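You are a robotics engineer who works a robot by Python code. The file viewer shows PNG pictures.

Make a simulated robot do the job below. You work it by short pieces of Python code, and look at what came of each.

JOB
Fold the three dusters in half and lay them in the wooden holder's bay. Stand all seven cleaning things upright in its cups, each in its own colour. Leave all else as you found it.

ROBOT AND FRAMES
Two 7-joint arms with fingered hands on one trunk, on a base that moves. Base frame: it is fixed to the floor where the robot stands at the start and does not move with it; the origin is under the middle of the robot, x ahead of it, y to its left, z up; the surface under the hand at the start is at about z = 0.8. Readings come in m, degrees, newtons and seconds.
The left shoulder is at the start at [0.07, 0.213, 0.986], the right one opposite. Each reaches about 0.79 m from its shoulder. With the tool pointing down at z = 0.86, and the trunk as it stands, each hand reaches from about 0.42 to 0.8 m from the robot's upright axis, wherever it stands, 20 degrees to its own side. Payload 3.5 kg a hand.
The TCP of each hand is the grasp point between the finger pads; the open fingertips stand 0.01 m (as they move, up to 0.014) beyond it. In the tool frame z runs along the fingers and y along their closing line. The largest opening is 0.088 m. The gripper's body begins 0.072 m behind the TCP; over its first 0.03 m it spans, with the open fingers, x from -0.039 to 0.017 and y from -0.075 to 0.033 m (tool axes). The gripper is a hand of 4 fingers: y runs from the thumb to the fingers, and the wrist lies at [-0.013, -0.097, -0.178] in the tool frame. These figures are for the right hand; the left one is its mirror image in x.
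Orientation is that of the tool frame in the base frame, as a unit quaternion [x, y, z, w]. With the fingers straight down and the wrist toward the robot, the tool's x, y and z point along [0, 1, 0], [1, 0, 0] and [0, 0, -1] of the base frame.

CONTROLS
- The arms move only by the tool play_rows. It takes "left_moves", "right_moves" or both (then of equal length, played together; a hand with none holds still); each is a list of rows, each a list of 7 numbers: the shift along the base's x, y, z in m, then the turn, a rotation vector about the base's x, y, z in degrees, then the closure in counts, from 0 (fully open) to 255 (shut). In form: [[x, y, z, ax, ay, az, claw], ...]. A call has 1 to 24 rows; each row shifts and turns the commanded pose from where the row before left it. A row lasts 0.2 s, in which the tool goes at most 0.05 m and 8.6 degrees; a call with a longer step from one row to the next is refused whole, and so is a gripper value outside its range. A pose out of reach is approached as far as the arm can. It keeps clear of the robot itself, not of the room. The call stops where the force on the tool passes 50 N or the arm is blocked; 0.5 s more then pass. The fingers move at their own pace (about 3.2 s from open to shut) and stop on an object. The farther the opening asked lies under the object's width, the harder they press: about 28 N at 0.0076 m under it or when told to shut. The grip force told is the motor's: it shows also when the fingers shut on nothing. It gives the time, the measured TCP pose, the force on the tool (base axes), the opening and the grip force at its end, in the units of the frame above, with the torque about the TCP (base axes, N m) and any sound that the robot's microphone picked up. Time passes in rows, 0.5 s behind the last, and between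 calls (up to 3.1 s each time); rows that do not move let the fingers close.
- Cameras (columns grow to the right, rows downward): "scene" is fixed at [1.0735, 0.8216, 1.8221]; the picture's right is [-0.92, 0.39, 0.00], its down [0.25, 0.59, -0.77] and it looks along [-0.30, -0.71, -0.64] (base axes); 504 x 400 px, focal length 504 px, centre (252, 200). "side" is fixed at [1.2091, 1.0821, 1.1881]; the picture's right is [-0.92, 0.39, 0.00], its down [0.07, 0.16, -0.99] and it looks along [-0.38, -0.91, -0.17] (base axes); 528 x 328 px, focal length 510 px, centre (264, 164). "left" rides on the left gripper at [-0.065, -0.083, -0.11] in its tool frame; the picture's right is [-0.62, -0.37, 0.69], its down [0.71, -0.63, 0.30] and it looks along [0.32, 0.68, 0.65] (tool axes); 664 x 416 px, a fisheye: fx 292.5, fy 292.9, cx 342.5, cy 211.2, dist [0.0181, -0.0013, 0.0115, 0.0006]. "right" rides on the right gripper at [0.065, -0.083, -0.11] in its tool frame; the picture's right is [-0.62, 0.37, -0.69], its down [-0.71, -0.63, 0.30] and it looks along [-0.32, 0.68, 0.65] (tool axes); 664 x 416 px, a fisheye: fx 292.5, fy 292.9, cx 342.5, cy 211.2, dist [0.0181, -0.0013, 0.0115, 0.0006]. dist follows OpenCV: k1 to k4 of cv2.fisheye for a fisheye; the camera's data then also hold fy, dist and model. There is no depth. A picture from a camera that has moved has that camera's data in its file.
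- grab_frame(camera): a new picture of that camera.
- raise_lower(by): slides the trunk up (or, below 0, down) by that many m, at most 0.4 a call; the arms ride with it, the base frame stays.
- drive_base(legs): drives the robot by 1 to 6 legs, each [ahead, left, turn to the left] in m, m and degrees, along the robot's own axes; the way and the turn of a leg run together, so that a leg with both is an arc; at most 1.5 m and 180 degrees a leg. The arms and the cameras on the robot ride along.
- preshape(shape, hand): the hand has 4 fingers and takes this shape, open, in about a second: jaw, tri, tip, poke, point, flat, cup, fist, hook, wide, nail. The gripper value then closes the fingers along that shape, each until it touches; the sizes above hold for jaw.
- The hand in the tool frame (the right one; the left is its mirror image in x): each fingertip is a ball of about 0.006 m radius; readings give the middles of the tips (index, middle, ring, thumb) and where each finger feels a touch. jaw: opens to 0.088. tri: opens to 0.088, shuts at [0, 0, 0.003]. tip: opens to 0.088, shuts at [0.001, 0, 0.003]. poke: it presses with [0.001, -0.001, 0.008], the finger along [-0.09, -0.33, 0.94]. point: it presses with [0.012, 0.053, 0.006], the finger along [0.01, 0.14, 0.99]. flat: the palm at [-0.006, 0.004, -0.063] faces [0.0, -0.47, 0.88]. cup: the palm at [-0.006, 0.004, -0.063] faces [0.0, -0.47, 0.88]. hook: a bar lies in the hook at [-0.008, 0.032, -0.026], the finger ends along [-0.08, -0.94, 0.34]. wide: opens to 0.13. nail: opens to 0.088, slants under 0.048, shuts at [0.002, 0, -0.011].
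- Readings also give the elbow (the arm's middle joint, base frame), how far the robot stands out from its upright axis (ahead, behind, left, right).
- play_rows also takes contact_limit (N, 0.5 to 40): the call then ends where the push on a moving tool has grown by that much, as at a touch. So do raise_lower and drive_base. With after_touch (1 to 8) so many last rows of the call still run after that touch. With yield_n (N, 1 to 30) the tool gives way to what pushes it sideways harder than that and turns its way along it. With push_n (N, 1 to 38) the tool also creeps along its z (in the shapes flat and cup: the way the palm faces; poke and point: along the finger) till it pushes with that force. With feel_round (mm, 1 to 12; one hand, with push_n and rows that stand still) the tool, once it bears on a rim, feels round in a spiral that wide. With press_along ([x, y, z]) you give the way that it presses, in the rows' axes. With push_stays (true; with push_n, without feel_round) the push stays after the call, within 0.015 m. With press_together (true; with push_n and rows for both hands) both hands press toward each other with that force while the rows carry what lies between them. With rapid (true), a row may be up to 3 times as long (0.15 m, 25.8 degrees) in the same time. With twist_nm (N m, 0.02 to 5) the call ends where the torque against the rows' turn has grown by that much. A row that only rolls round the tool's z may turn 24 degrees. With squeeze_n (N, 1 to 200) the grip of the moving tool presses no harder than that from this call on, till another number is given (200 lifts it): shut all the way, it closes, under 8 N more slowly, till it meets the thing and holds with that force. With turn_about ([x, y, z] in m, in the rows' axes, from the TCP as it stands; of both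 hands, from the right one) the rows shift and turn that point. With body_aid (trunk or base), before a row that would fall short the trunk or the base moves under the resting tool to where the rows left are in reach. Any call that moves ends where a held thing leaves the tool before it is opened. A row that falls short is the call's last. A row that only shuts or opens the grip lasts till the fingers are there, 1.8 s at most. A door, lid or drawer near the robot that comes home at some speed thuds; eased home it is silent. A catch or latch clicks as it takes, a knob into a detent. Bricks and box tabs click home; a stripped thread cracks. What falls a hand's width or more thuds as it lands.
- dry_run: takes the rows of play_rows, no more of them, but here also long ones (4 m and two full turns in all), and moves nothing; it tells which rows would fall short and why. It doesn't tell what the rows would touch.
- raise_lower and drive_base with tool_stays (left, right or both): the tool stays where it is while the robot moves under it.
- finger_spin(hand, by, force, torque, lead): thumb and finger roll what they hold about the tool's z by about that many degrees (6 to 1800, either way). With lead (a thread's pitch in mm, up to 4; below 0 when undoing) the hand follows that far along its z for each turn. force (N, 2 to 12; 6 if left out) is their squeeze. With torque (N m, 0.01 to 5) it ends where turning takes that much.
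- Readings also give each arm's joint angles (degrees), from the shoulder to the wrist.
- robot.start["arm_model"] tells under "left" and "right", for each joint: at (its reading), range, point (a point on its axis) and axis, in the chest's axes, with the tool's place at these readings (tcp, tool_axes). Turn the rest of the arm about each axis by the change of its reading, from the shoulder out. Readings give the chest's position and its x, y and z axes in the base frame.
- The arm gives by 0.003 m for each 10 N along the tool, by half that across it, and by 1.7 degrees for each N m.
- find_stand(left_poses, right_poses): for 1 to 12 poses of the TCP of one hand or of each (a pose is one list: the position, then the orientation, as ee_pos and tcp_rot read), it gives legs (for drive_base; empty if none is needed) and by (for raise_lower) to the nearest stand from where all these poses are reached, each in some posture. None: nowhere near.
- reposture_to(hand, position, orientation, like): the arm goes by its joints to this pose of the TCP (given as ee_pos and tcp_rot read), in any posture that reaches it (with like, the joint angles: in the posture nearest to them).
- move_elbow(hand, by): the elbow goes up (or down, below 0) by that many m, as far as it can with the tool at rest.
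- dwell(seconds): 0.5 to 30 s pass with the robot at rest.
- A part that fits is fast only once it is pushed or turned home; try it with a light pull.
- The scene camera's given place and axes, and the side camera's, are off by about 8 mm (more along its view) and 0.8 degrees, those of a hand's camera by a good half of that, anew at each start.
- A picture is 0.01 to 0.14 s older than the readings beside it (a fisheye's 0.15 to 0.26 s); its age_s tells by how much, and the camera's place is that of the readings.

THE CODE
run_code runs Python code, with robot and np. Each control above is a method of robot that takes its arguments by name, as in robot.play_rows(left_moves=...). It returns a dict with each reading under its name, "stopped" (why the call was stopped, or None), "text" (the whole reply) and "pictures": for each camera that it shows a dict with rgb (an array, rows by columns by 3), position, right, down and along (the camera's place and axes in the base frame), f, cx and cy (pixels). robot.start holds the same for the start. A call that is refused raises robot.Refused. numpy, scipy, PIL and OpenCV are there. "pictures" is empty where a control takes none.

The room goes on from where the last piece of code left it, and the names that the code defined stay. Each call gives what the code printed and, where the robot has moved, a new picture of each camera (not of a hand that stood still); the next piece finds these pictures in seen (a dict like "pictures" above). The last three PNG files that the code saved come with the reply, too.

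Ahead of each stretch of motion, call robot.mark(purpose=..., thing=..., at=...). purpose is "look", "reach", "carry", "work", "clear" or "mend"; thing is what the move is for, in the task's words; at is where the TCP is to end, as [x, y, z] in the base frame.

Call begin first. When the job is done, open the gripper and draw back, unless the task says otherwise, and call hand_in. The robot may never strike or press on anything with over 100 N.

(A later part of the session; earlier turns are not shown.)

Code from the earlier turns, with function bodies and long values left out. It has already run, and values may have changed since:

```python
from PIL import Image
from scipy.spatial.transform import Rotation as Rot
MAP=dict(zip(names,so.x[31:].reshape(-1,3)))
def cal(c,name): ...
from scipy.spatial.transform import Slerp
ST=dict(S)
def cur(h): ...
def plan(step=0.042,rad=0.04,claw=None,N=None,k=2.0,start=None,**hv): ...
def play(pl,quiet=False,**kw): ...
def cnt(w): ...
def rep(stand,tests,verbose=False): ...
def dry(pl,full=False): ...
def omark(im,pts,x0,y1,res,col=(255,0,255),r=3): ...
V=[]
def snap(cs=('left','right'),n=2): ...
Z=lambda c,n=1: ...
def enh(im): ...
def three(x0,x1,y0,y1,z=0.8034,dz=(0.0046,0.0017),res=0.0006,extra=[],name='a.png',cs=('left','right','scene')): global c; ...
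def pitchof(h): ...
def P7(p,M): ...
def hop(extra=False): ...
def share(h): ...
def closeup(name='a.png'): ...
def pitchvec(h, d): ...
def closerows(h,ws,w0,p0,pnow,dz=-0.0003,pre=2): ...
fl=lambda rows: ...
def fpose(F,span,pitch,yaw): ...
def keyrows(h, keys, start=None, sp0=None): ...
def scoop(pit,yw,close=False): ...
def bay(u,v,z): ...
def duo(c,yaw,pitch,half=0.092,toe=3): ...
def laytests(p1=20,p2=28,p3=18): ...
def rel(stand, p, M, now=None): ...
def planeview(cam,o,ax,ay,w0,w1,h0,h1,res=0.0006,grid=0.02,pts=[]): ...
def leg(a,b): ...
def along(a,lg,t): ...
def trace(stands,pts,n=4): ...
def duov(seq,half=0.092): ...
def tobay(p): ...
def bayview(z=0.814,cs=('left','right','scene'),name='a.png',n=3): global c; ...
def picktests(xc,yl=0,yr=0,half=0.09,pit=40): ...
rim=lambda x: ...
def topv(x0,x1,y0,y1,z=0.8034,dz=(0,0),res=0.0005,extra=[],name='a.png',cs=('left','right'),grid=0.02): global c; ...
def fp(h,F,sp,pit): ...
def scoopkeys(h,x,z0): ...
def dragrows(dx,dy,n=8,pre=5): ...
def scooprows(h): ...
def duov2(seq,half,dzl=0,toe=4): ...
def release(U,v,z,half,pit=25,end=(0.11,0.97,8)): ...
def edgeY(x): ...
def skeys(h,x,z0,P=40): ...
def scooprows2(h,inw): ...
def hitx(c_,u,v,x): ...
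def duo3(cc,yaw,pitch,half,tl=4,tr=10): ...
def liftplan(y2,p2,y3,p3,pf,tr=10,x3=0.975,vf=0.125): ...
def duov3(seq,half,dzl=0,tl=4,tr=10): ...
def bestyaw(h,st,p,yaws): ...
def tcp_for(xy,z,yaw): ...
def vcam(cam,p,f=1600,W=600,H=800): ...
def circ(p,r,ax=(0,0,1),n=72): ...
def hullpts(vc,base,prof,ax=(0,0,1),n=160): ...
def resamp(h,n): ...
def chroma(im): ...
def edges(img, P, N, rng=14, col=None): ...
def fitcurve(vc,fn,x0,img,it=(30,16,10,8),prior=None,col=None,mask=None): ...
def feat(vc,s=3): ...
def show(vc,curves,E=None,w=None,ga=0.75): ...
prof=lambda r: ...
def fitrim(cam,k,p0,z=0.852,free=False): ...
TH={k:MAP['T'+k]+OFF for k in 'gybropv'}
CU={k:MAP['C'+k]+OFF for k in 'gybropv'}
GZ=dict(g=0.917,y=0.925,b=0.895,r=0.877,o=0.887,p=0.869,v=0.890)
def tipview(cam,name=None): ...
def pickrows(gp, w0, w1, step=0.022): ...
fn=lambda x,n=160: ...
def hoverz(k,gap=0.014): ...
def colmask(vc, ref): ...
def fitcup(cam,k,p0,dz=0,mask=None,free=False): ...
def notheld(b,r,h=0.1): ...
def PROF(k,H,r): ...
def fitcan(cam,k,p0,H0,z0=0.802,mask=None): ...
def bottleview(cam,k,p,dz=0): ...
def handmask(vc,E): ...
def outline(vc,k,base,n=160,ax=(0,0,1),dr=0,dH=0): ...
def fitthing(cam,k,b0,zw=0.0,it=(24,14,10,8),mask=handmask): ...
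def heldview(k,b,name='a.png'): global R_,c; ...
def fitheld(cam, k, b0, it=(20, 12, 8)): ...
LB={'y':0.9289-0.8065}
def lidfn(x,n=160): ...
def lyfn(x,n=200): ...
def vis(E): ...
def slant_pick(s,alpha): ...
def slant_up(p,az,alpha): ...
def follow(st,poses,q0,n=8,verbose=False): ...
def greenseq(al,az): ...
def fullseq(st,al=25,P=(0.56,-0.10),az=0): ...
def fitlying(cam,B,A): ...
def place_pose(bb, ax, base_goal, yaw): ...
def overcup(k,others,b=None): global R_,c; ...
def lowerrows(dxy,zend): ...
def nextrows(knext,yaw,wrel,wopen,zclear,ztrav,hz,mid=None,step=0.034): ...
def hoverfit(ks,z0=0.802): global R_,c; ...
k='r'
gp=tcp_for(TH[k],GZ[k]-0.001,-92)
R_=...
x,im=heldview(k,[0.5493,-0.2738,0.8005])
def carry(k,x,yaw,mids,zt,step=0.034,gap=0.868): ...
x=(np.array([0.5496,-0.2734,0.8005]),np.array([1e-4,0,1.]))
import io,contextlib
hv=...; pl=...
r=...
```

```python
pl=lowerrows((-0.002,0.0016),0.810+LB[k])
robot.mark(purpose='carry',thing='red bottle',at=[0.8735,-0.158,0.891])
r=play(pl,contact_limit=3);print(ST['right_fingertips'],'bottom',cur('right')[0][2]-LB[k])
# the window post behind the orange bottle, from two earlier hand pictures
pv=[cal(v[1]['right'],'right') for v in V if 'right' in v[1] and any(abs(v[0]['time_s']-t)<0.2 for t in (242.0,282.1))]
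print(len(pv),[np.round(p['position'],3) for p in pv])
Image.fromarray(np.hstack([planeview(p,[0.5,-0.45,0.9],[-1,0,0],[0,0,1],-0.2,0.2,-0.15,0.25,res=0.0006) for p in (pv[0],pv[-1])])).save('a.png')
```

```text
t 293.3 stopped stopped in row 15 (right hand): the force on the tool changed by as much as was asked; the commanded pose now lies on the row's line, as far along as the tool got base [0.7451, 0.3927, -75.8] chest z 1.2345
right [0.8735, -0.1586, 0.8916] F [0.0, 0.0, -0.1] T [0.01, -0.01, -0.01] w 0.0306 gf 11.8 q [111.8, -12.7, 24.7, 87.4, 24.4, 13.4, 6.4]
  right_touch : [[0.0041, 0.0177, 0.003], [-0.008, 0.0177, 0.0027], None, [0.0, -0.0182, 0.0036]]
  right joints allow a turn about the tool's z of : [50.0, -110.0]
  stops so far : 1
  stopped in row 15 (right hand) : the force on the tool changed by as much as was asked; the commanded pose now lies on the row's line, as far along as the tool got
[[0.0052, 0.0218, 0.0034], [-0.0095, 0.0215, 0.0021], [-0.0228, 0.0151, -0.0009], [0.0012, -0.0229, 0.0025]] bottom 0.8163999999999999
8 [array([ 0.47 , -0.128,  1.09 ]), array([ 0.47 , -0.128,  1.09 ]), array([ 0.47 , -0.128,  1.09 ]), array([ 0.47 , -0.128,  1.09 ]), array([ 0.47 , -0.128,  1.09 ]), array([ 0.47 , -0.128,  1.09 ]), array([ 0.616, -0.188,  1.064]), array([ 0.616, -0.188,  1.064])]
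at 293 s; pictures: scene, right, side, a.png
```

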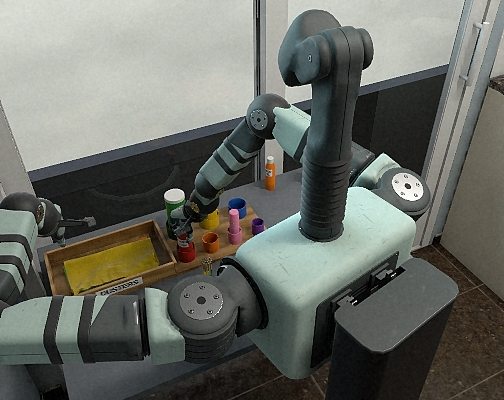

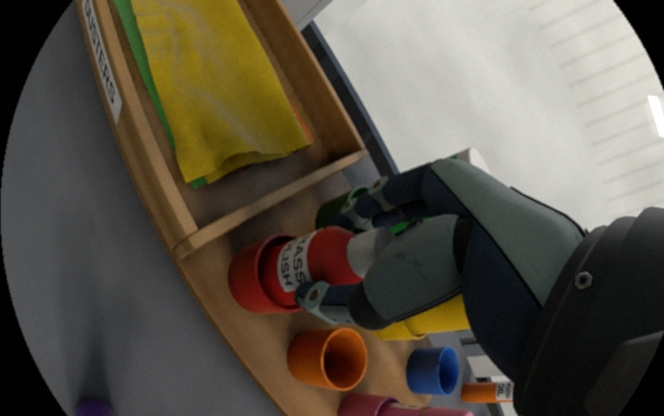

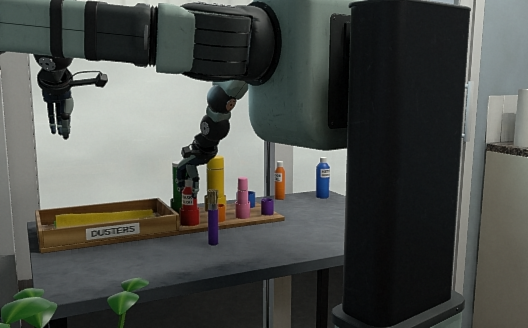

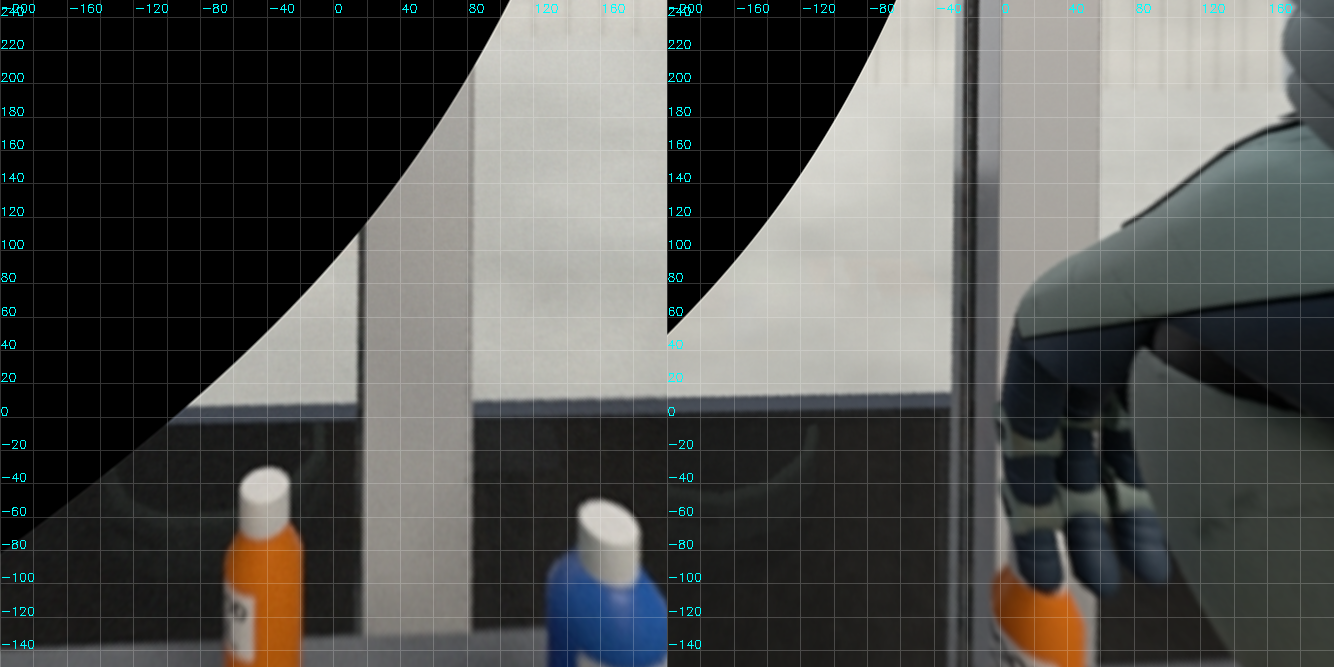

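```python
TH['o'][:2]=[0.5262,-0.3605]
pl,P=nextrows('o',-88,0.048,0.054,0.975,1.04,0.962,step=0.036)
print(len(P))
r=dry(pl)
if 'every row' in r['text']:
    robot.mark(purpose='clear',thing='red bottle',at=[0.8735,-0.1586,1.03])
    robot.mark(purpose='reach',thing='orange bottle',at=list(map(float,tcp_for(TH['o'],GZ['o'],-88)[0])))
    r=play(pl);print(ST['right_elbow']);fx=hoverfit('ob')
    x,im=fitthing(R_,'o',[*TH['o'][:2],0.801],zw=20000);print(x.round(4))
```

```text
now      mg  23 err 0.000 [102.   0.  45.  82.  39.  19. -12.] elbow [ 0.65 -0.    1.28] dq 0
0        mg  24 err 0.000 [119.   6.  57.  90.  52.   8. -11.] elbow [0.62 0.02 1.36] dq 17
1        mg  33 err 0.000 [113.  33.  36.  54.  35. -15. -43.] elbow [0.47 0.   1.31] dq 36
2        mg  49 err 0.000 [103.  33.  36.  52.  27. -11. -41.] elbow [ 0.48 -0.01  1.27] dq 9
19
every row is in reach
t 298.8 stopped None base [0.7451, 0.3927, -75.8] chest z 1.2346
right [0.5268, -0.3605, 0.9619] F [-0.2, 0.2, 0.2] T [0.0, -0.02, 0.01] w 0.0544 gf 0.0 q [110.4, 24.6, 6.3, 58.3, 6.1, -13.9, -17.3]
  right joints allow a turn about the tool's z of : [60.0, -40.0]
  stops so far : 1
[0.5071, -0.0119, 1.302]
o [ 0.5263 -0.3612  0.8027 -0.0001] off [ 0.0065 -0.0045]
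b [ 0.3897 -0.3297  0.8002  0.0005] off [ 0.0067 -0.0049]
[ 0.5254 -0.3622  0.801   0.    ]
at 299 s; pictures: scene, right, side, a.png
```

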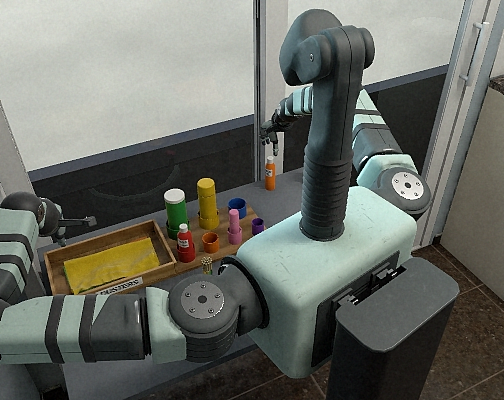

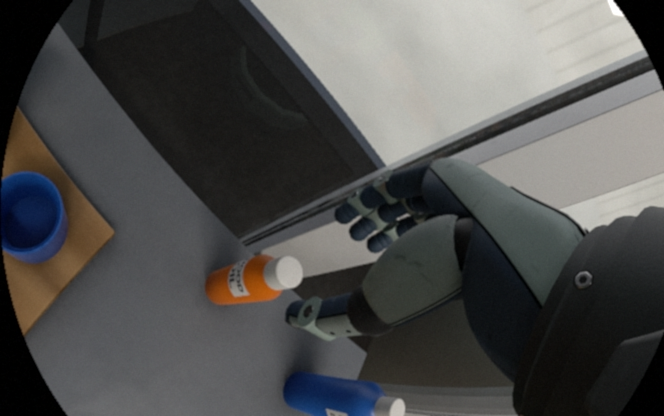

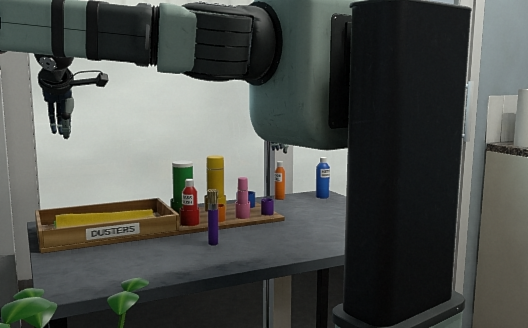

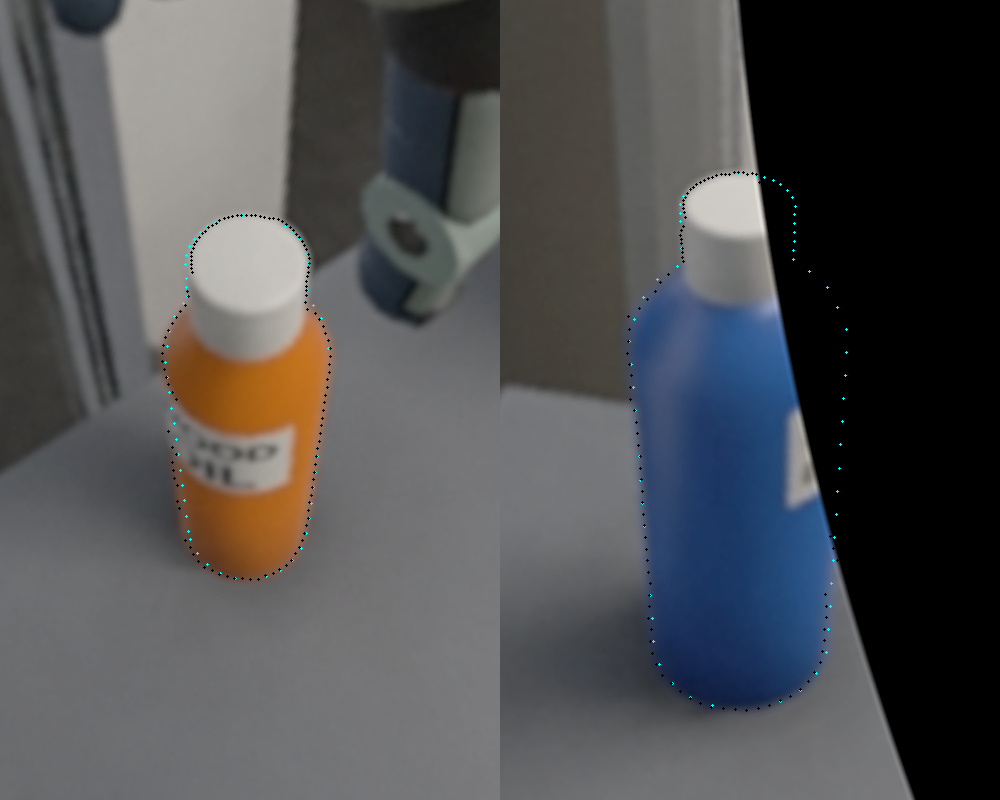

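```python
k='o';TH[k][:2]=[0.5252,-0.3626];TH['b'][:2]=[0.3897,-0.3297]
gp=tcp_for(TH[k],GZ[k]-0.001,-88)
pl=pickrows(gp,0.054,0.046,step=0.02);pl['right_moves']+=Z(255,2)
r=dry(pl)
if 'every row' in r['text']:
    robot.mark(purpose='reach',thing='orange bottle',at=list(map(float,gp[0])))
    r=play(pl,squeeze_n=12);print(ST['right_fingertips'])
    LB[k]=cur('right')[0][2]-0.801
    x,im=heldview(k,[*TH[k][:2],0.801]);Image.fromarray(im).save('a.png')
```

```text
every row is in reach
t 302.2 stopped None base [0.7451, 0.3927, -75.8] chest z 1.2346
right [0.5277, -0.3628, 0.8851] F [-0.2, -0.3, 0.0] T [0.04, -0.03, 0.02] w 0.025 gf 8.1 q [96.1, 23.6, 8.9, 47.2, 2.7, -12.1, -15.6]
  left_mean force : [-0.2, 0.09, -0.41]
  right_mean force : [-0.17, -0.24, 0.03]
  right_touch : [[0.004, 0.0151, 0.0035], [-0.008, 0.0152, 0.0033], None, [-0.0007, -0.016, 0.0028]]
  right joints allow a turn about the tool's z of : [40.0, -30.0]
  stops so far : 1
[[0.0056, 0.018, 0.0026], [-0.0088, 0.0201, 0.0032], [-0.0236, 0.0129, 0.0004], [0.0002, -0.02, 0.0031]]
held: grip point [ 0.5254 -0.3622] base [ 0.5254 -0.3618  0.801 ] tilt deg [-0.  -0.3]
at 302 s; pictures: scene, right, side, a.png
```

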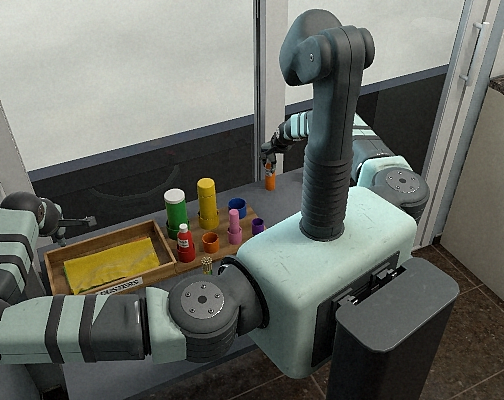

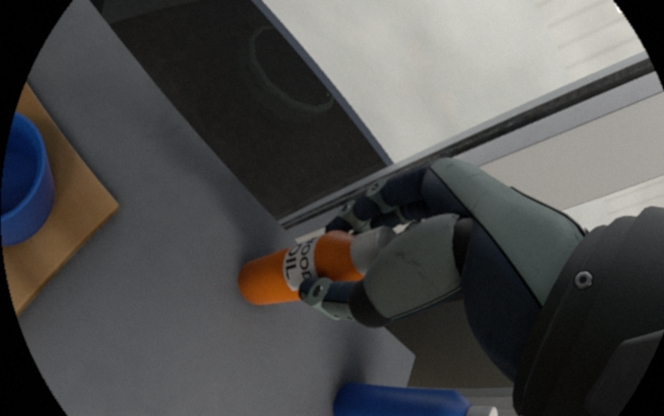

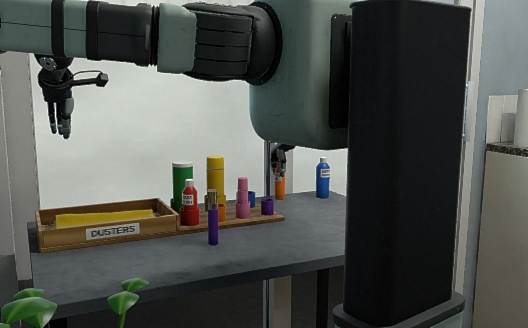

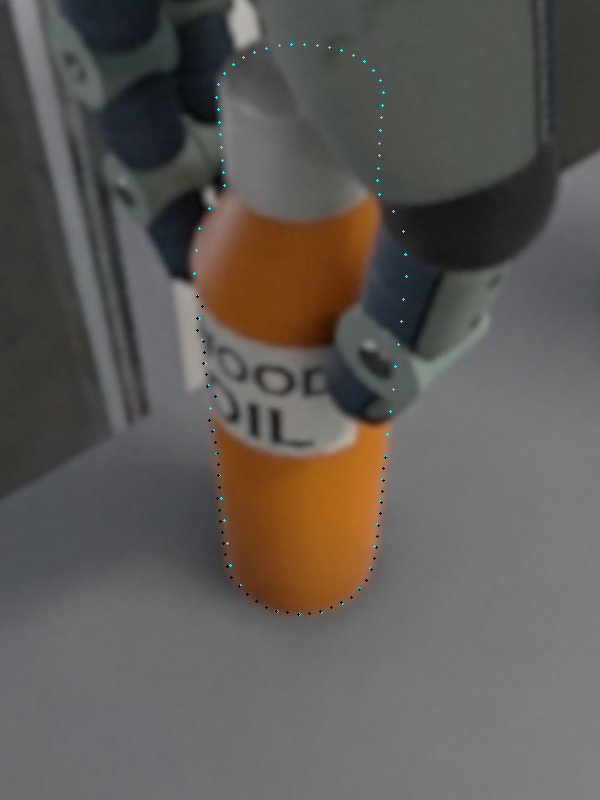

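```python
CU['o'][:2]=MAP['Co'][:2]+[0.006,-0.0005]
pl,hv=carry(k,x,-74,[(0.68,-0.18)],0.955+LB[k]);r=dry(pl)
if 'every row' in r['text']:
    robot.mark(purpose='carry',thing='orange bottle',at=list(map(float,hv[0]-[0,0,0.052])))
    r=play(pl);print(ST['right_fingertips'])
    bb,ax=overcup('o','v')
```

```text
19 [[ 0.528 -0.363  0.813]
 [ 0.528 -0.363  0.841]
 [ 0.528 -0.363  0.875]
 [ 0.528 -0.362  0.907]
 [ 0.535 -0.354  0.931]
 [ 0.548 -0.338  0.944]
 [ 0.568 -0.314  0.948]
 [ 0.59  -0.288  0.949]
 [ 0.611 -0.263  0.95 ]
 [ 0.633 -0.237  0.952]
 [ 0.654 -0.211  0.953]
 [ 0.679 -0.191  0.954]
 [ 0.707 -0.178  0.953]
 [ 0.739 -0.171  0.95 ]
 [ 0.771 -0.166  0.947]
 [ 0.794 -0.163  0.934]
 [ 0.802 -0.162  0.908]
 [ 0.802 -0.162  0.88 ]
 [ 0.802 -0.162  0.868]]
now      mg  40 err 0.000 [ 93.  23.  10.  42.   4. -15. -16.] elbow [ 0.52 -0.02  1.22] dq 0
0        mg  43 err 0.000 [117.  24.   7.  57.  11. -21. -19.] elbow [ 0.51 -0.    1.33] dq 23
1        mg  29 err 0.000 [140.  17.  19. 112.  26.   8.  -4.] elbow [0.53 0.06 1.44] dq 55
2        mg  30 err 0.000 [130.   8.  37. 103.  36.   7.  -1.] elbow [0.59 0.04 1.41] dq 17
3        mg  30 err 0.000 [116.   9.  39. 100.  38.  18.  -5.] elbow [0.6  0.   1.35] dq 13
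every row is in reach
t 307.1 stopped None base [0.7451, 0.3927, -75.8] chest z 1.2352
right [0.8012, -0.161, 0.9528] F [-0.1, 0.1, -0.6] T [0.0, 0.0, 0.0] w 0.0238 gf 11.6 q [124.8, -2.6, 23.7, 103.5, 23.4, 15.0, 6.4]
  right_touch : [[0.0031, 0.0153, 0.0035], [-0.0079, 0.0154, 0.0045], None, [-0.0008, -0.0162, 0.0025]]
  right joints allow a turn about the tool's z of : [80.0, -150.0]
  stops so far : 1
[[0.0056, 0.018, 0.0026], [-0.0103, 0.0184, 0.0045], [-0.0236, 0.0129, 0.0004], [0.0002, -0.02, 0.0031]]
held: grip point [ 0.7999 -0.159 ] base [ 0.7998 -0.1619  0.8688] tilt deg [0.  2.1]
cup o [ 0.7994 -0.1611  0.0203] off [0.0061 0.0001] -> own cup [ 0.7994 -0.1611]
cup v [ 0.6539 -0.169   0.0163] off [ 0.0073 -0.0006] -> own cup [ 0.8005 -0.1619]
at 307 s; pictures: scene, right, side, a.png, b.png
```

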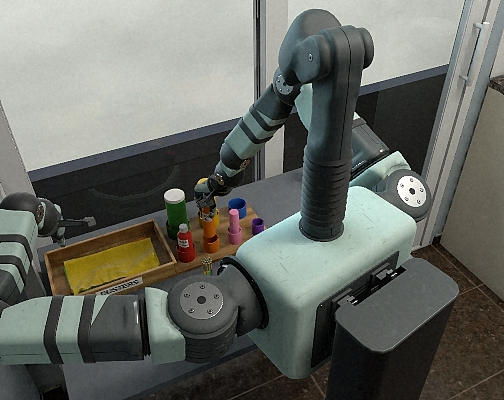

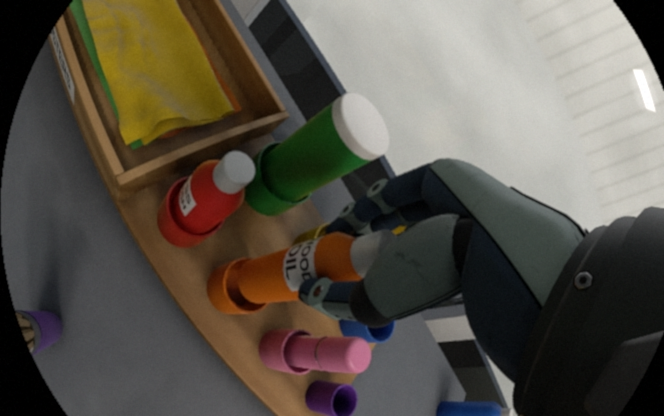

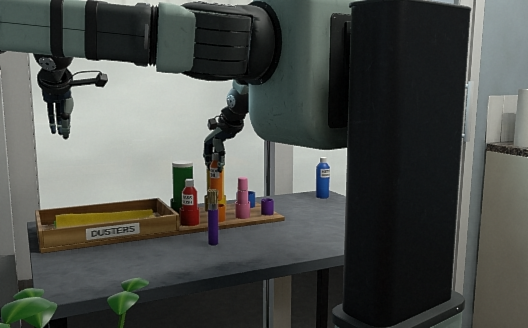

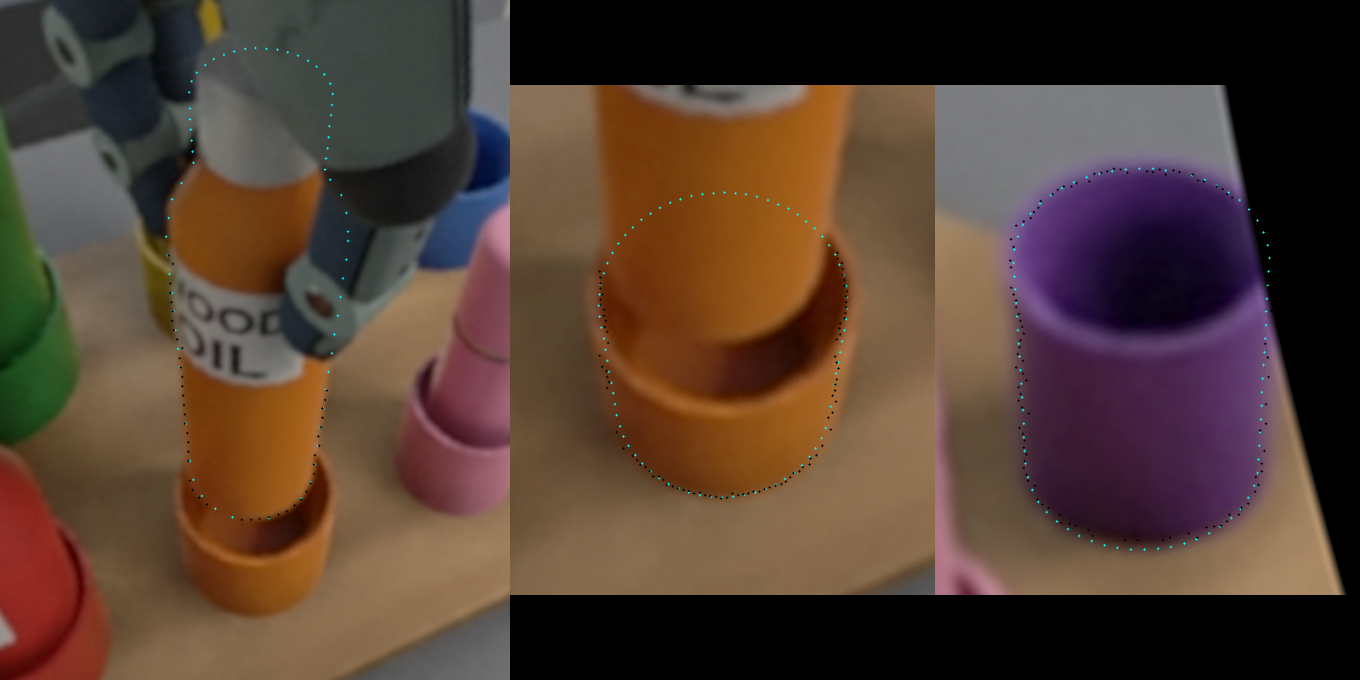

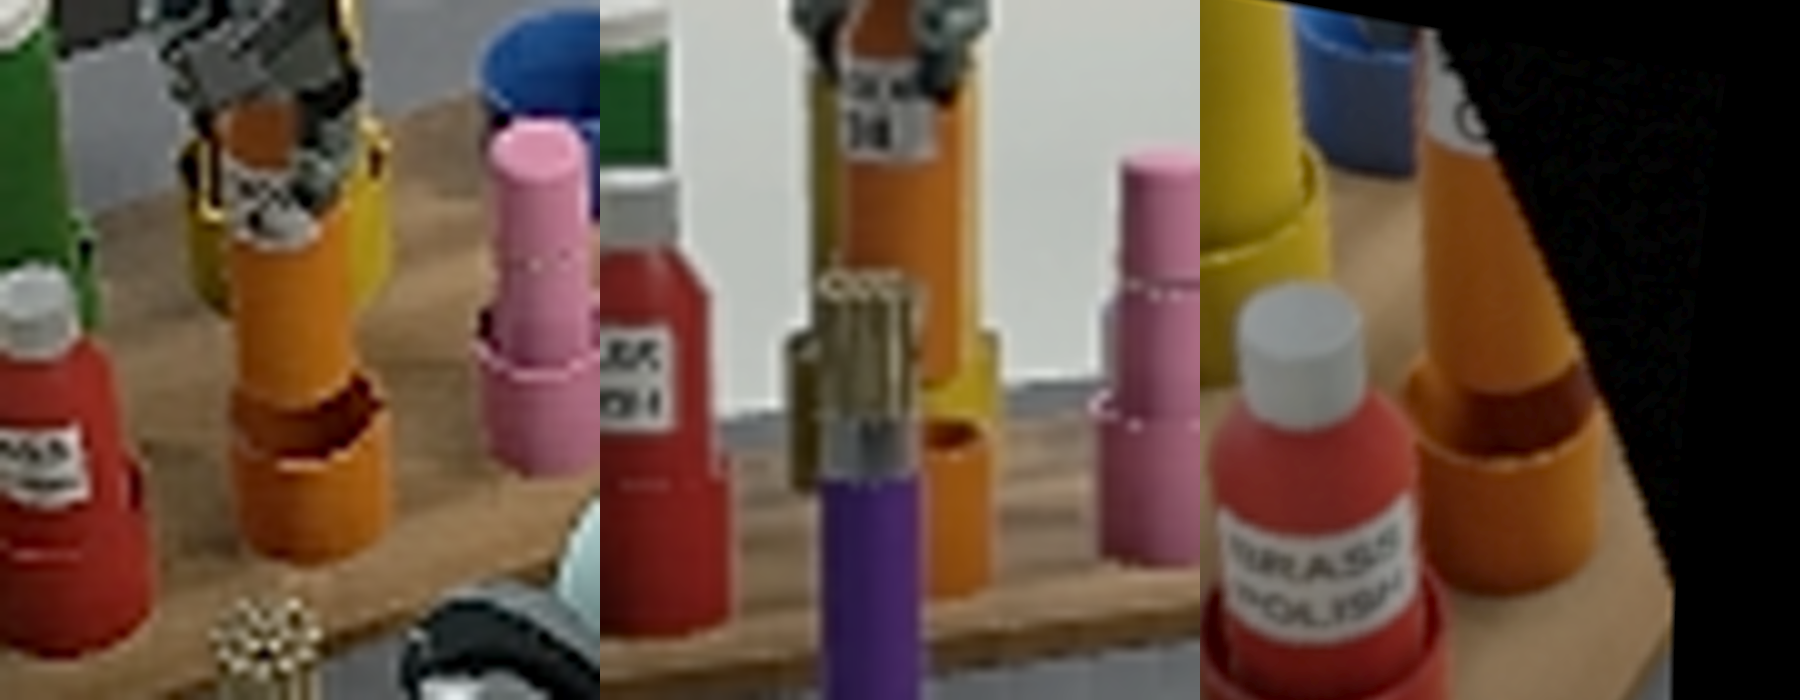

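```python
pl=lowerrows((-0.0012,0.0005),0.811+LB[k])
robot.mark(purpose='carry',thing='orange bottle',at=[0.800,-0.1605,0.90])
r=play(pl,contact_limit=3);print(ST['right_fingertips'],'bottom',cur('right')[0][2]-LB[k])
pl,P=nextrows('b',-100,0.044,0.064,0.975,1.04,0.972,step=0.036);print(len(P));r=dry(pl)
```

```text
t 310.6 stopped stopped in row 15 (right hand): the force on the tool changed by as much as was asked; the commanded pose now lies on the row's line, as far along as the tool got base [0.7451, 0.3927, -75.8] chest z 1.2352
right [0.7999, -0.1611, 0.9009] F [-0.2, 0.2, 0.3] T [0.0, -0.02, 0.01] w 0.0238 gf 11.5 q [116.2, -4.0, 21.4, 99.2, 21.9, 19.7, 5.9]
  right_touch : [[0.0024, 0.0151, 0.0033], [-0.0072, 0.0144, 0.0042], None, [-0.0013, -0.0157, 0.0028]]
  right joints allow a turn about the tool's z of : [80.0, -140.0]
  stops so far : 1
  stopped in row 15 (right hand) : the force on the tool changed by as much as was asked; the commanded pose now lies on the row's line, as far along as the tool got
[[0.0056, 0.018, 0.0026], [-0.0103, 0.0184, 0.0045], [-0.0236, 0.0129, 0.0004], [0.0002, -0.02, 0.0031]] bottom 0.8168000000000001
now      mg  29 err 0.000 [110.   7.  35.  96.  33.  22.  -5.] elbow [ 0.61 -0.01  1.31] dq 0
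0        mg  30 err 0.000 [127.  13.  46. 103.  45.   9.  -6.] elbow [0.57 0.03 1.4 ] dq 17
1        mg  39 err 0.000 [121.  45.  23.  59.  32. -14. -40.] elbow [0.41 0.03 1.33] dq 43
2        mg  49 err 0.000 [111.  45.  25.  58.  25. -10. -37.] elbow [0.41 0.02 1.29] dq 10
20
every row is in reach
at 311 s; pictures: scene, right, side
```

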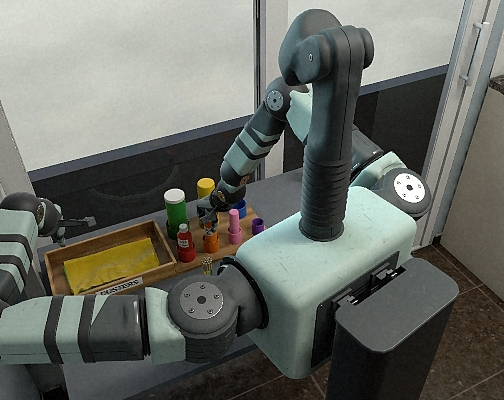

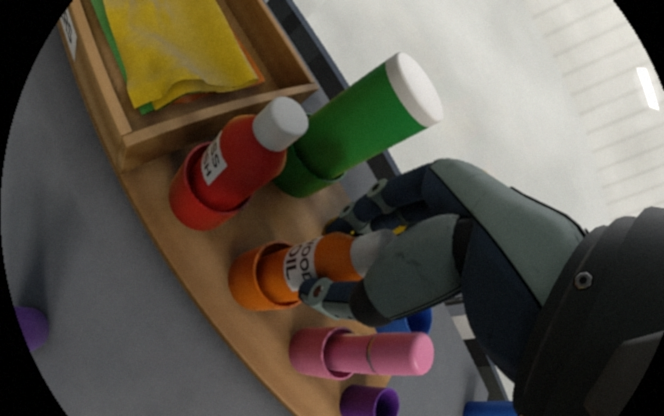

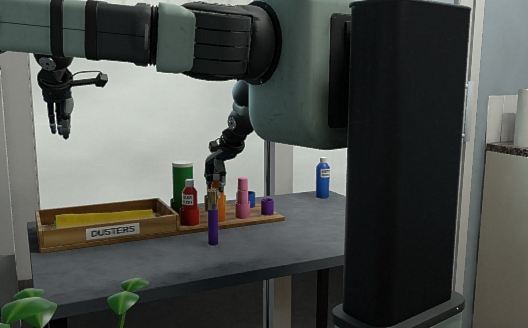

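```python
robot.mark(purpose='clear',thing='orange bottle',at=[0.80,-0.161,1.03])
robot.mark(purpose='reach',thing='blue bottle',at=list(map(float,tcp_for(TH['b'],GZ['b'],-100)[0])))
r=play(pl);print(ST['right_elbow']);fx=hoverfit('b')
x,im=fitthing(R_,'b',[*TH['b'][:2],0.801],zw=20000);print(x.round(4))
```

```text
t 317.0 stopped None base [0.7451, 0.3927, -75.8] chest z 1.2355
right [0.3917, -0.3299, 0.972] F [-0.4, -0.1, 0.2] T [0.02, -0.05, 0.03] w 0.0648 gf 0.1 q [116.9, 36.6, -0.7, 62.7, 6.4, -12.6, -18.5]
  right joints allow a turn about the tool's z of : [60.0, -40.0]
  stops so far : 1
[0.443, 0.0109, 1.3169]
b [ 0.3877 -0.3308  0.8042  0.0006] off [ 0.0047 -0.006 ]
[ 0.3857 -0.3325  0.801   0.0011]
at 317 s; pictures: scene, right, side, a.png
```

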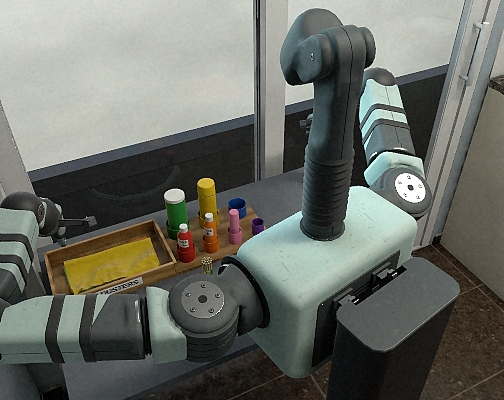

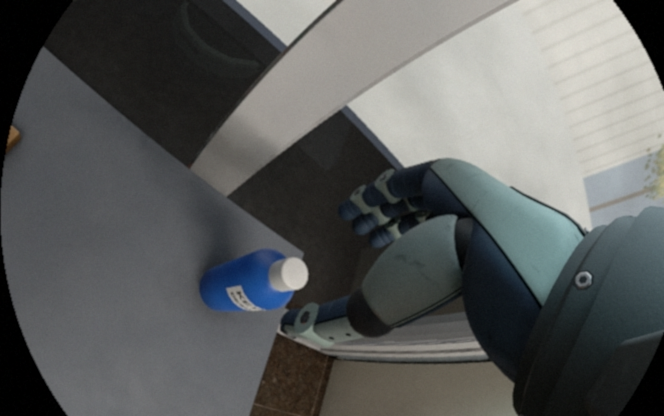

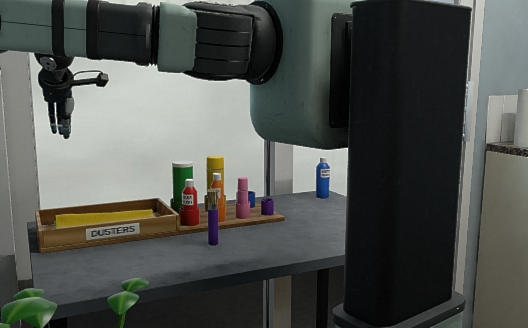

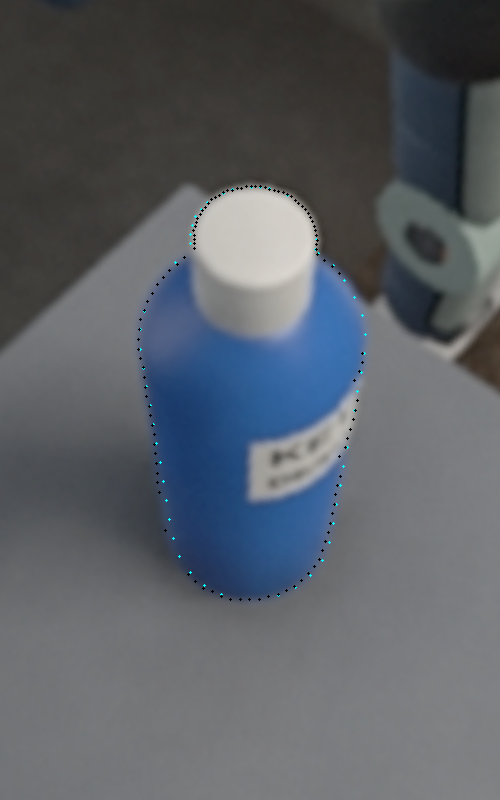

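```python
k='b';TH[k][:2]=[0.3870,-0.3315]
gp=tcp_for(TH[k],GZ[k]-0.001,-100)
pl=pickrows(gp,0.064,0.056,step=0.02);pl['right_moves']+=Z(255,2)
r=dry(pl)
if 'every row' in r['text']:
    robot.mark(purpose='reach',thing='blue bottle',at=list(map(float,gp[0])))
    r=play(pl,squeeze_n=13);print(ST['right_fingertips'])
    LB[k]=cur('right')[0][2]-0.802
    x,im=heldview(k,[*TH[k][:2],0.802]);Image.fromarray(im).save('a.png')
```

```text
every row is in reach
t 320.3 stopped None base [0.7451, 0.3927, -75.8] chest z 1.2355
right [0.3892, -0.3322, 0.8928] F [0.0, 0.2, 0.2] T [0.01, -0.02, 0.0] w 0.0364 gf 13.0 q [100.9, 36.8, 4.3, 52.5, 1.7, -10.1, -15.4]
  left_mean force : [-0.46, 0.07, -0.53]
  right_mean force : [-0.07, 0.3, 0.27]
  right_touch : [[0.0049, 0.0196, 0.003], [-0.0077, 0.0208, 0.0033], None, [-0.0005, -0.0217, 0.0024]]
  right joints allow a turn about the tool's z of : [50.0, -30.0]
  stops so far : 1
[[0.0046, 0.0221, 0.0028], [-0.0091, 0.0254, 0.0025], [-0.023, 0.0185, 0.0006], [-0.0002, -0.0246, 0.0023]]
held: grip point [ 0.3887 -0.33  ] base [ 0.388  -0.3313  0.802 ] tilt deg [0.4 0.9]
at 320 s; pictures: scene, right, side, a.png
```

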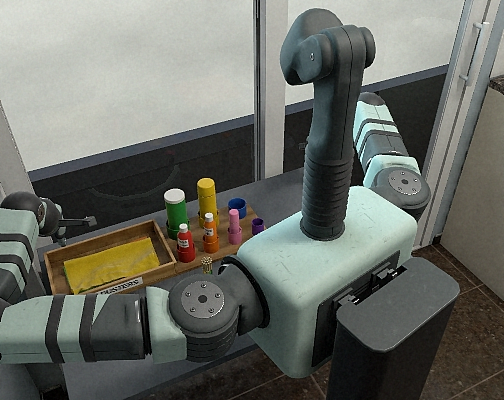

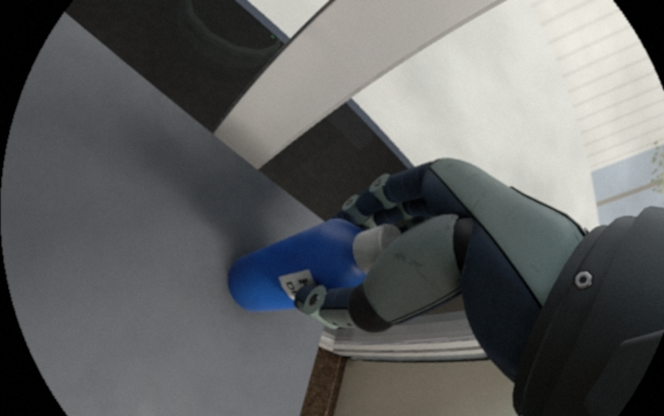

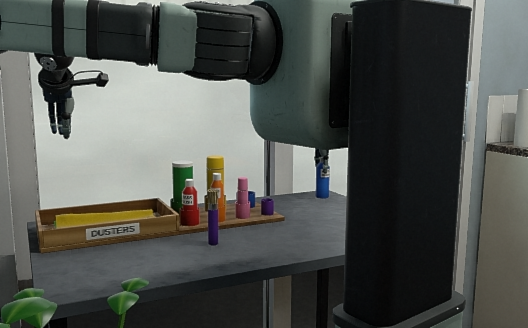

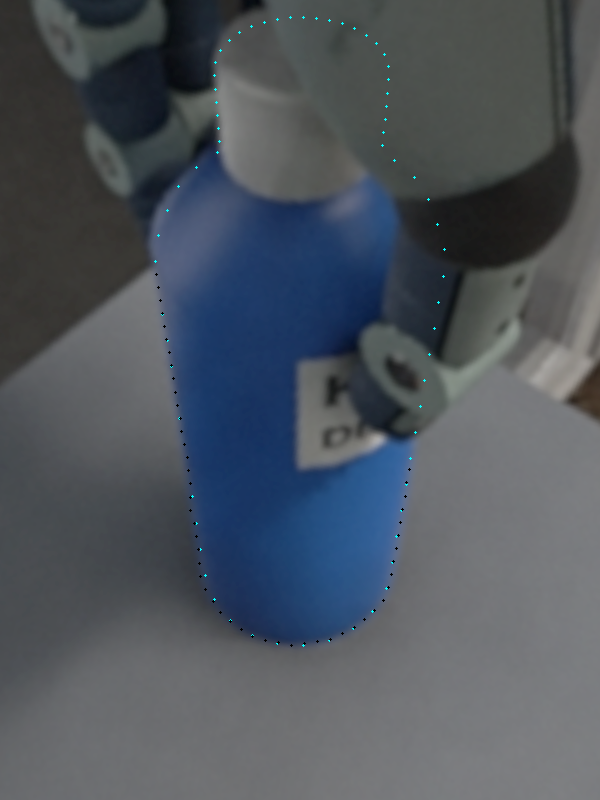

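```python
CU['b'][:2]=MAP['Cb'][:2]+[0.005,-0.002]
x=(x[0],np.array([1e-4,0,1.]))
pl,hv=carry(k,x,-88,[(0.53,-0.30)],0.905+LB[k]);r=dry(pl)
if 'every row' in r['text']:
    robot.mark(purpose='carry',thing='blue bottle',at=list(map(float,hv[0]-[0,0,0.052])))
    r=play(pl);print(ST['right_fingertips'])
    bb,ax=overcup('b','v')
```

```text
14 [[ 0.389 -0.332  0.814]
 [ 0.389 -0.332  0.842]
 [ 0.393 -0.331  0.872]
 [ 0.408 -0.328  0.891]
 [ 0.435 -0.322  0.898]
 [ 0.468 -0.314  0.901]
 [ 0.5   -0.307  0.903]
 [ 0.533 -0.3    0.903]
 [ 0.565 -0.293  0.902]
 [ 0.598 -0.287  0.9  ]
 [ 0.631 -0.28   0.898]
 [ 0.663 -0.274  0.896]
 [ 0.676 -0.271  0.88 ]
 [ 0.676 -0.271  0.868]]
now      mg  46 err 0.000 [ 98.  36.   6.  49.   2. -12. -15.] elbow [ 0.45 -0.    1.24] dq 0
0        mg  48 err 0.000 [116.  36.   1.  59.   8. -16. -18.] elbow [0.44 0.01 1.32] dq 17
1        mg  45 err 0.000 [125.  26.   6.  81.  15.  -3. -13.] elbow [0.49 0.02 1.37] dq 22
2        mg  36 err 0.000 [122.  14.  19.  86.  25.   2.  -5.] elbow [0.56 0.01 1.37] dq 12
3        mg  36 err 0.000 [117.  16.  22.  84.  26.   5.  -7.] elbow [ 0.55 -0.    1.34] dq 4
every row is in reach
t 324.2 stopped None base [0.7451, 0.3927, -75.8] chest z 1.2363
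right [0.6762, -0.2709, 0.9593] F [-0.4, -0.2, -1.4] T [0.04, -0.04, 0.0] w 0.036 gf 12.8 q [120.4, 11.4, 14.4, 87.3, 19.9, 4.6, -1.8]
  right_touch : [[0.0049, 0.0201, 0.0033], [-0.0085, 0.021, 0.0032], None, [-0.0006, -0.0207, 0.0023]]
  right joints allow a turn about the tool's z of : [70.0, -100.0]
  stops so far : 1
[[0.0046, 0.0221, 0.0028], [-0.0085, 0.0244, 0.0032], [-0.023, 0.0185, 0.0006], [-0.0002, -0.0246, 0.0023]]
held: grip point [ 0.6746 -0.2706] base [ 0.6764 -0.2694  0.8685] tilt deg [-1.2 -0.8]
cup b [ 0.6741 -0.2706  0.0264] off [ 0.0042 -0.0019] -> own cup [ 0.6741 -0.2706]
cup v [ 0.6521 -0.1721  0.0168] off [ 0.0056 -0.0038] -> own cup [ 0.6754 -0.2725]
at 324 s; pictures: scene, right, side, a.png, b.png
```

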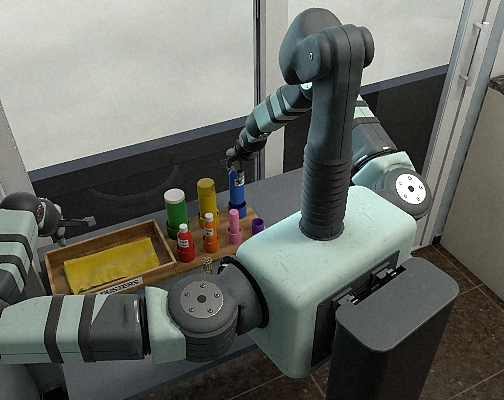

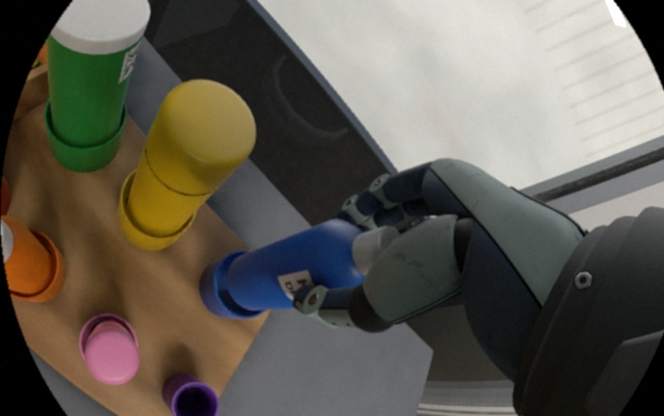

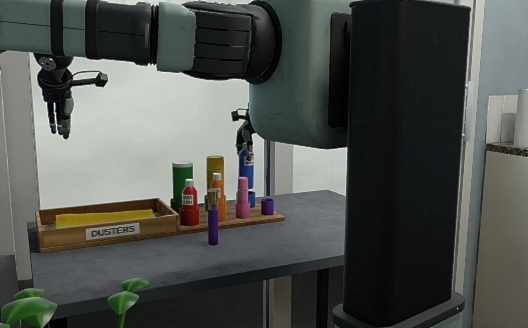

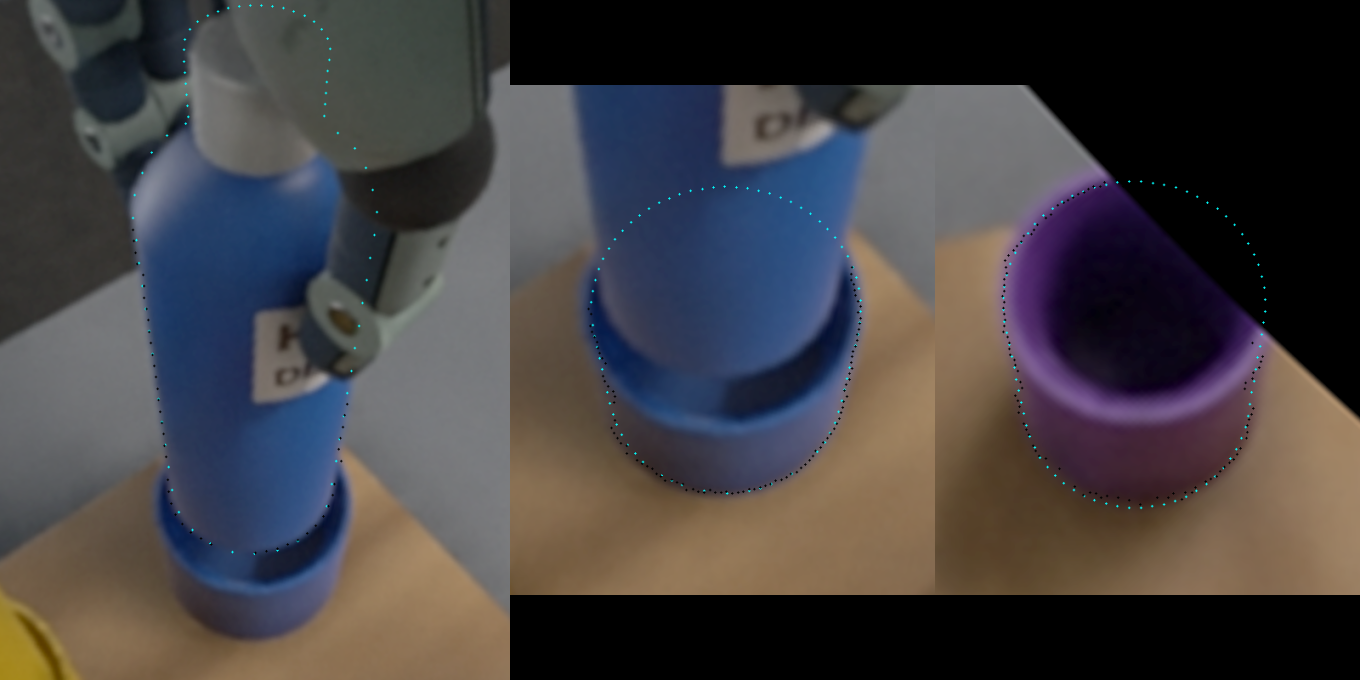

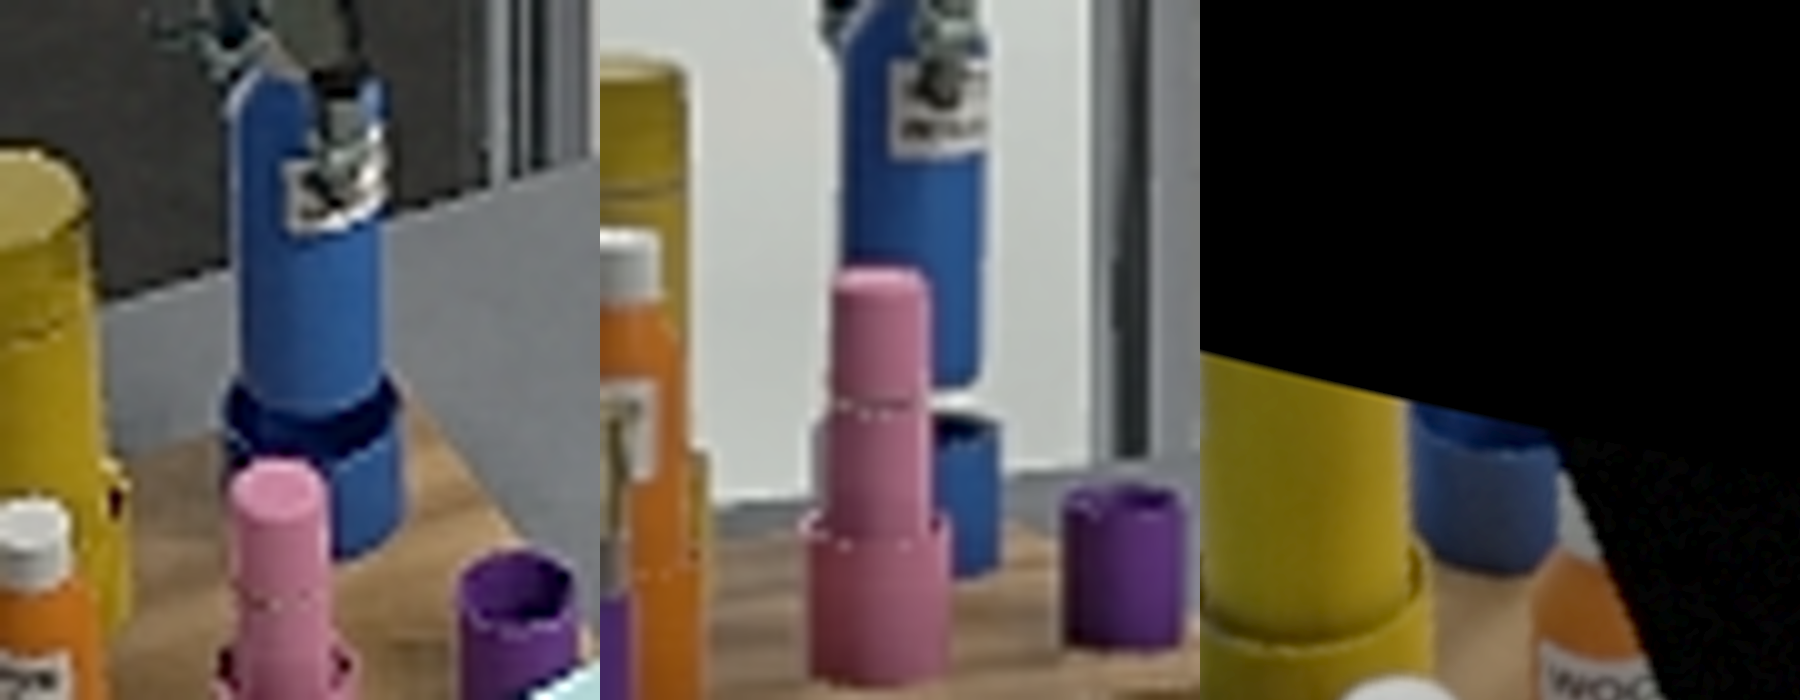

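```python
pl=lowerrows((-0.001,-0.0018),0.811+LB[k])
robot.mark(purpose='carry',thing='blue bottle',at=[0.675,-0.2727,0.907])
r=play(pl,contact_limit=3);print(ST['right_fingertips'],'bottom',cur('right')[0][2]-LB[k])
TH['v'][:2]=MAP['Tv'][:2]+[0.006,0.0]
pl,P=nextrows('v',-72,0.056,0.048,0.975,1.03,0.968,step=0.034);print(len(P),P.round(3));r=dry(pl)
```

```text
t 327.5 stopped stopped in row 14 (right hand): the force on the tool changed by as much as was asked; the commanded pose now lies on the row's line, as far along as the tool got base [0.7451, 0.3927, -75.8] chest z 1.2363
right [0.6758, -0.2727, 0.9092] F [0.5, 0.2, 0.1] T [0.0, -0.01, 0.0] w 0.0356 gf 12.3 q [112.3, 10.7, 13.9, 82.4, 17.7, 7.8, -1.8]
  right_touch : [[0.0034, 0.0207, 0.0029], [-0.0071, 0.0208, 0.0027], [-0.0186, 0.0147, 0.0017], [-0.0016, -0.021, 0.0016]]
  right joints allow a turn about the tool's z of : [60.0, -90.0]
  stops so far : 1
  stopped in row 14 (right hand) : the force on the tool changed by as much as was asked; the commanded pose now lies on the row's line, as far along as the tool got
[[0.0039, 0.0235, 0.0025], [-0.0092, 0.0244, 0.0038], [-0.023, 0.0185, 0.0006], [-0.0002, -0.0246, 0.0023]] bottom 0.8184
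now      mg  36 err 0.000 [110.  13.  20.  79.  22.   7.  -6.] elbow [ 0.57 -0.01  1.31] dq 0
0        mg  36 err 0.000 [126.  17.  24.  86.  31.  -2.  -9.] elbow [0.54 0.02 1.38] dq 16
1        mg  18 err 0.000 [134.  -4.  56. 122.  55.  12.  27.] elbow [0.66 0.07 1.43] dq 36
2        mg  16 err 0.000 [120.  -6.  54. 118.  59.  23.  27.] elbow [0.67 0.04 1.37] dq 13
17 [[ 0.676 -0.273  0.921]
 [ 0.676 -0.273  0.948]
 [ 0.676 -0.273  0.981]
 [ 0.679 -0.268  1.008]
 [ 0.688 -0.255  1.024]
 [ 0.704 -0.233  1.03 ]
 [ 0.722 -0.207  1.03 ]
 [ 0.741 -0.18   1.03 ]
 [ 0.76  -0.153  1.03 ]
 [ 0.778 -0.127  1.03 ]
 [ 0.797 -0.1    1.03 ]
 [ 0.816 -0.073  1.03 ]
 [ 0.834 -0.047  1.03 ]
 [ 0.851 -0.023  1.026]
 [ 0.858 -0.013  1.006]
 [ 0.858 -0.012  0.979]
 [ 0.858 -0.012  0.968]]
every row is in reach
at 327 s; pictures: scene, right, side
```

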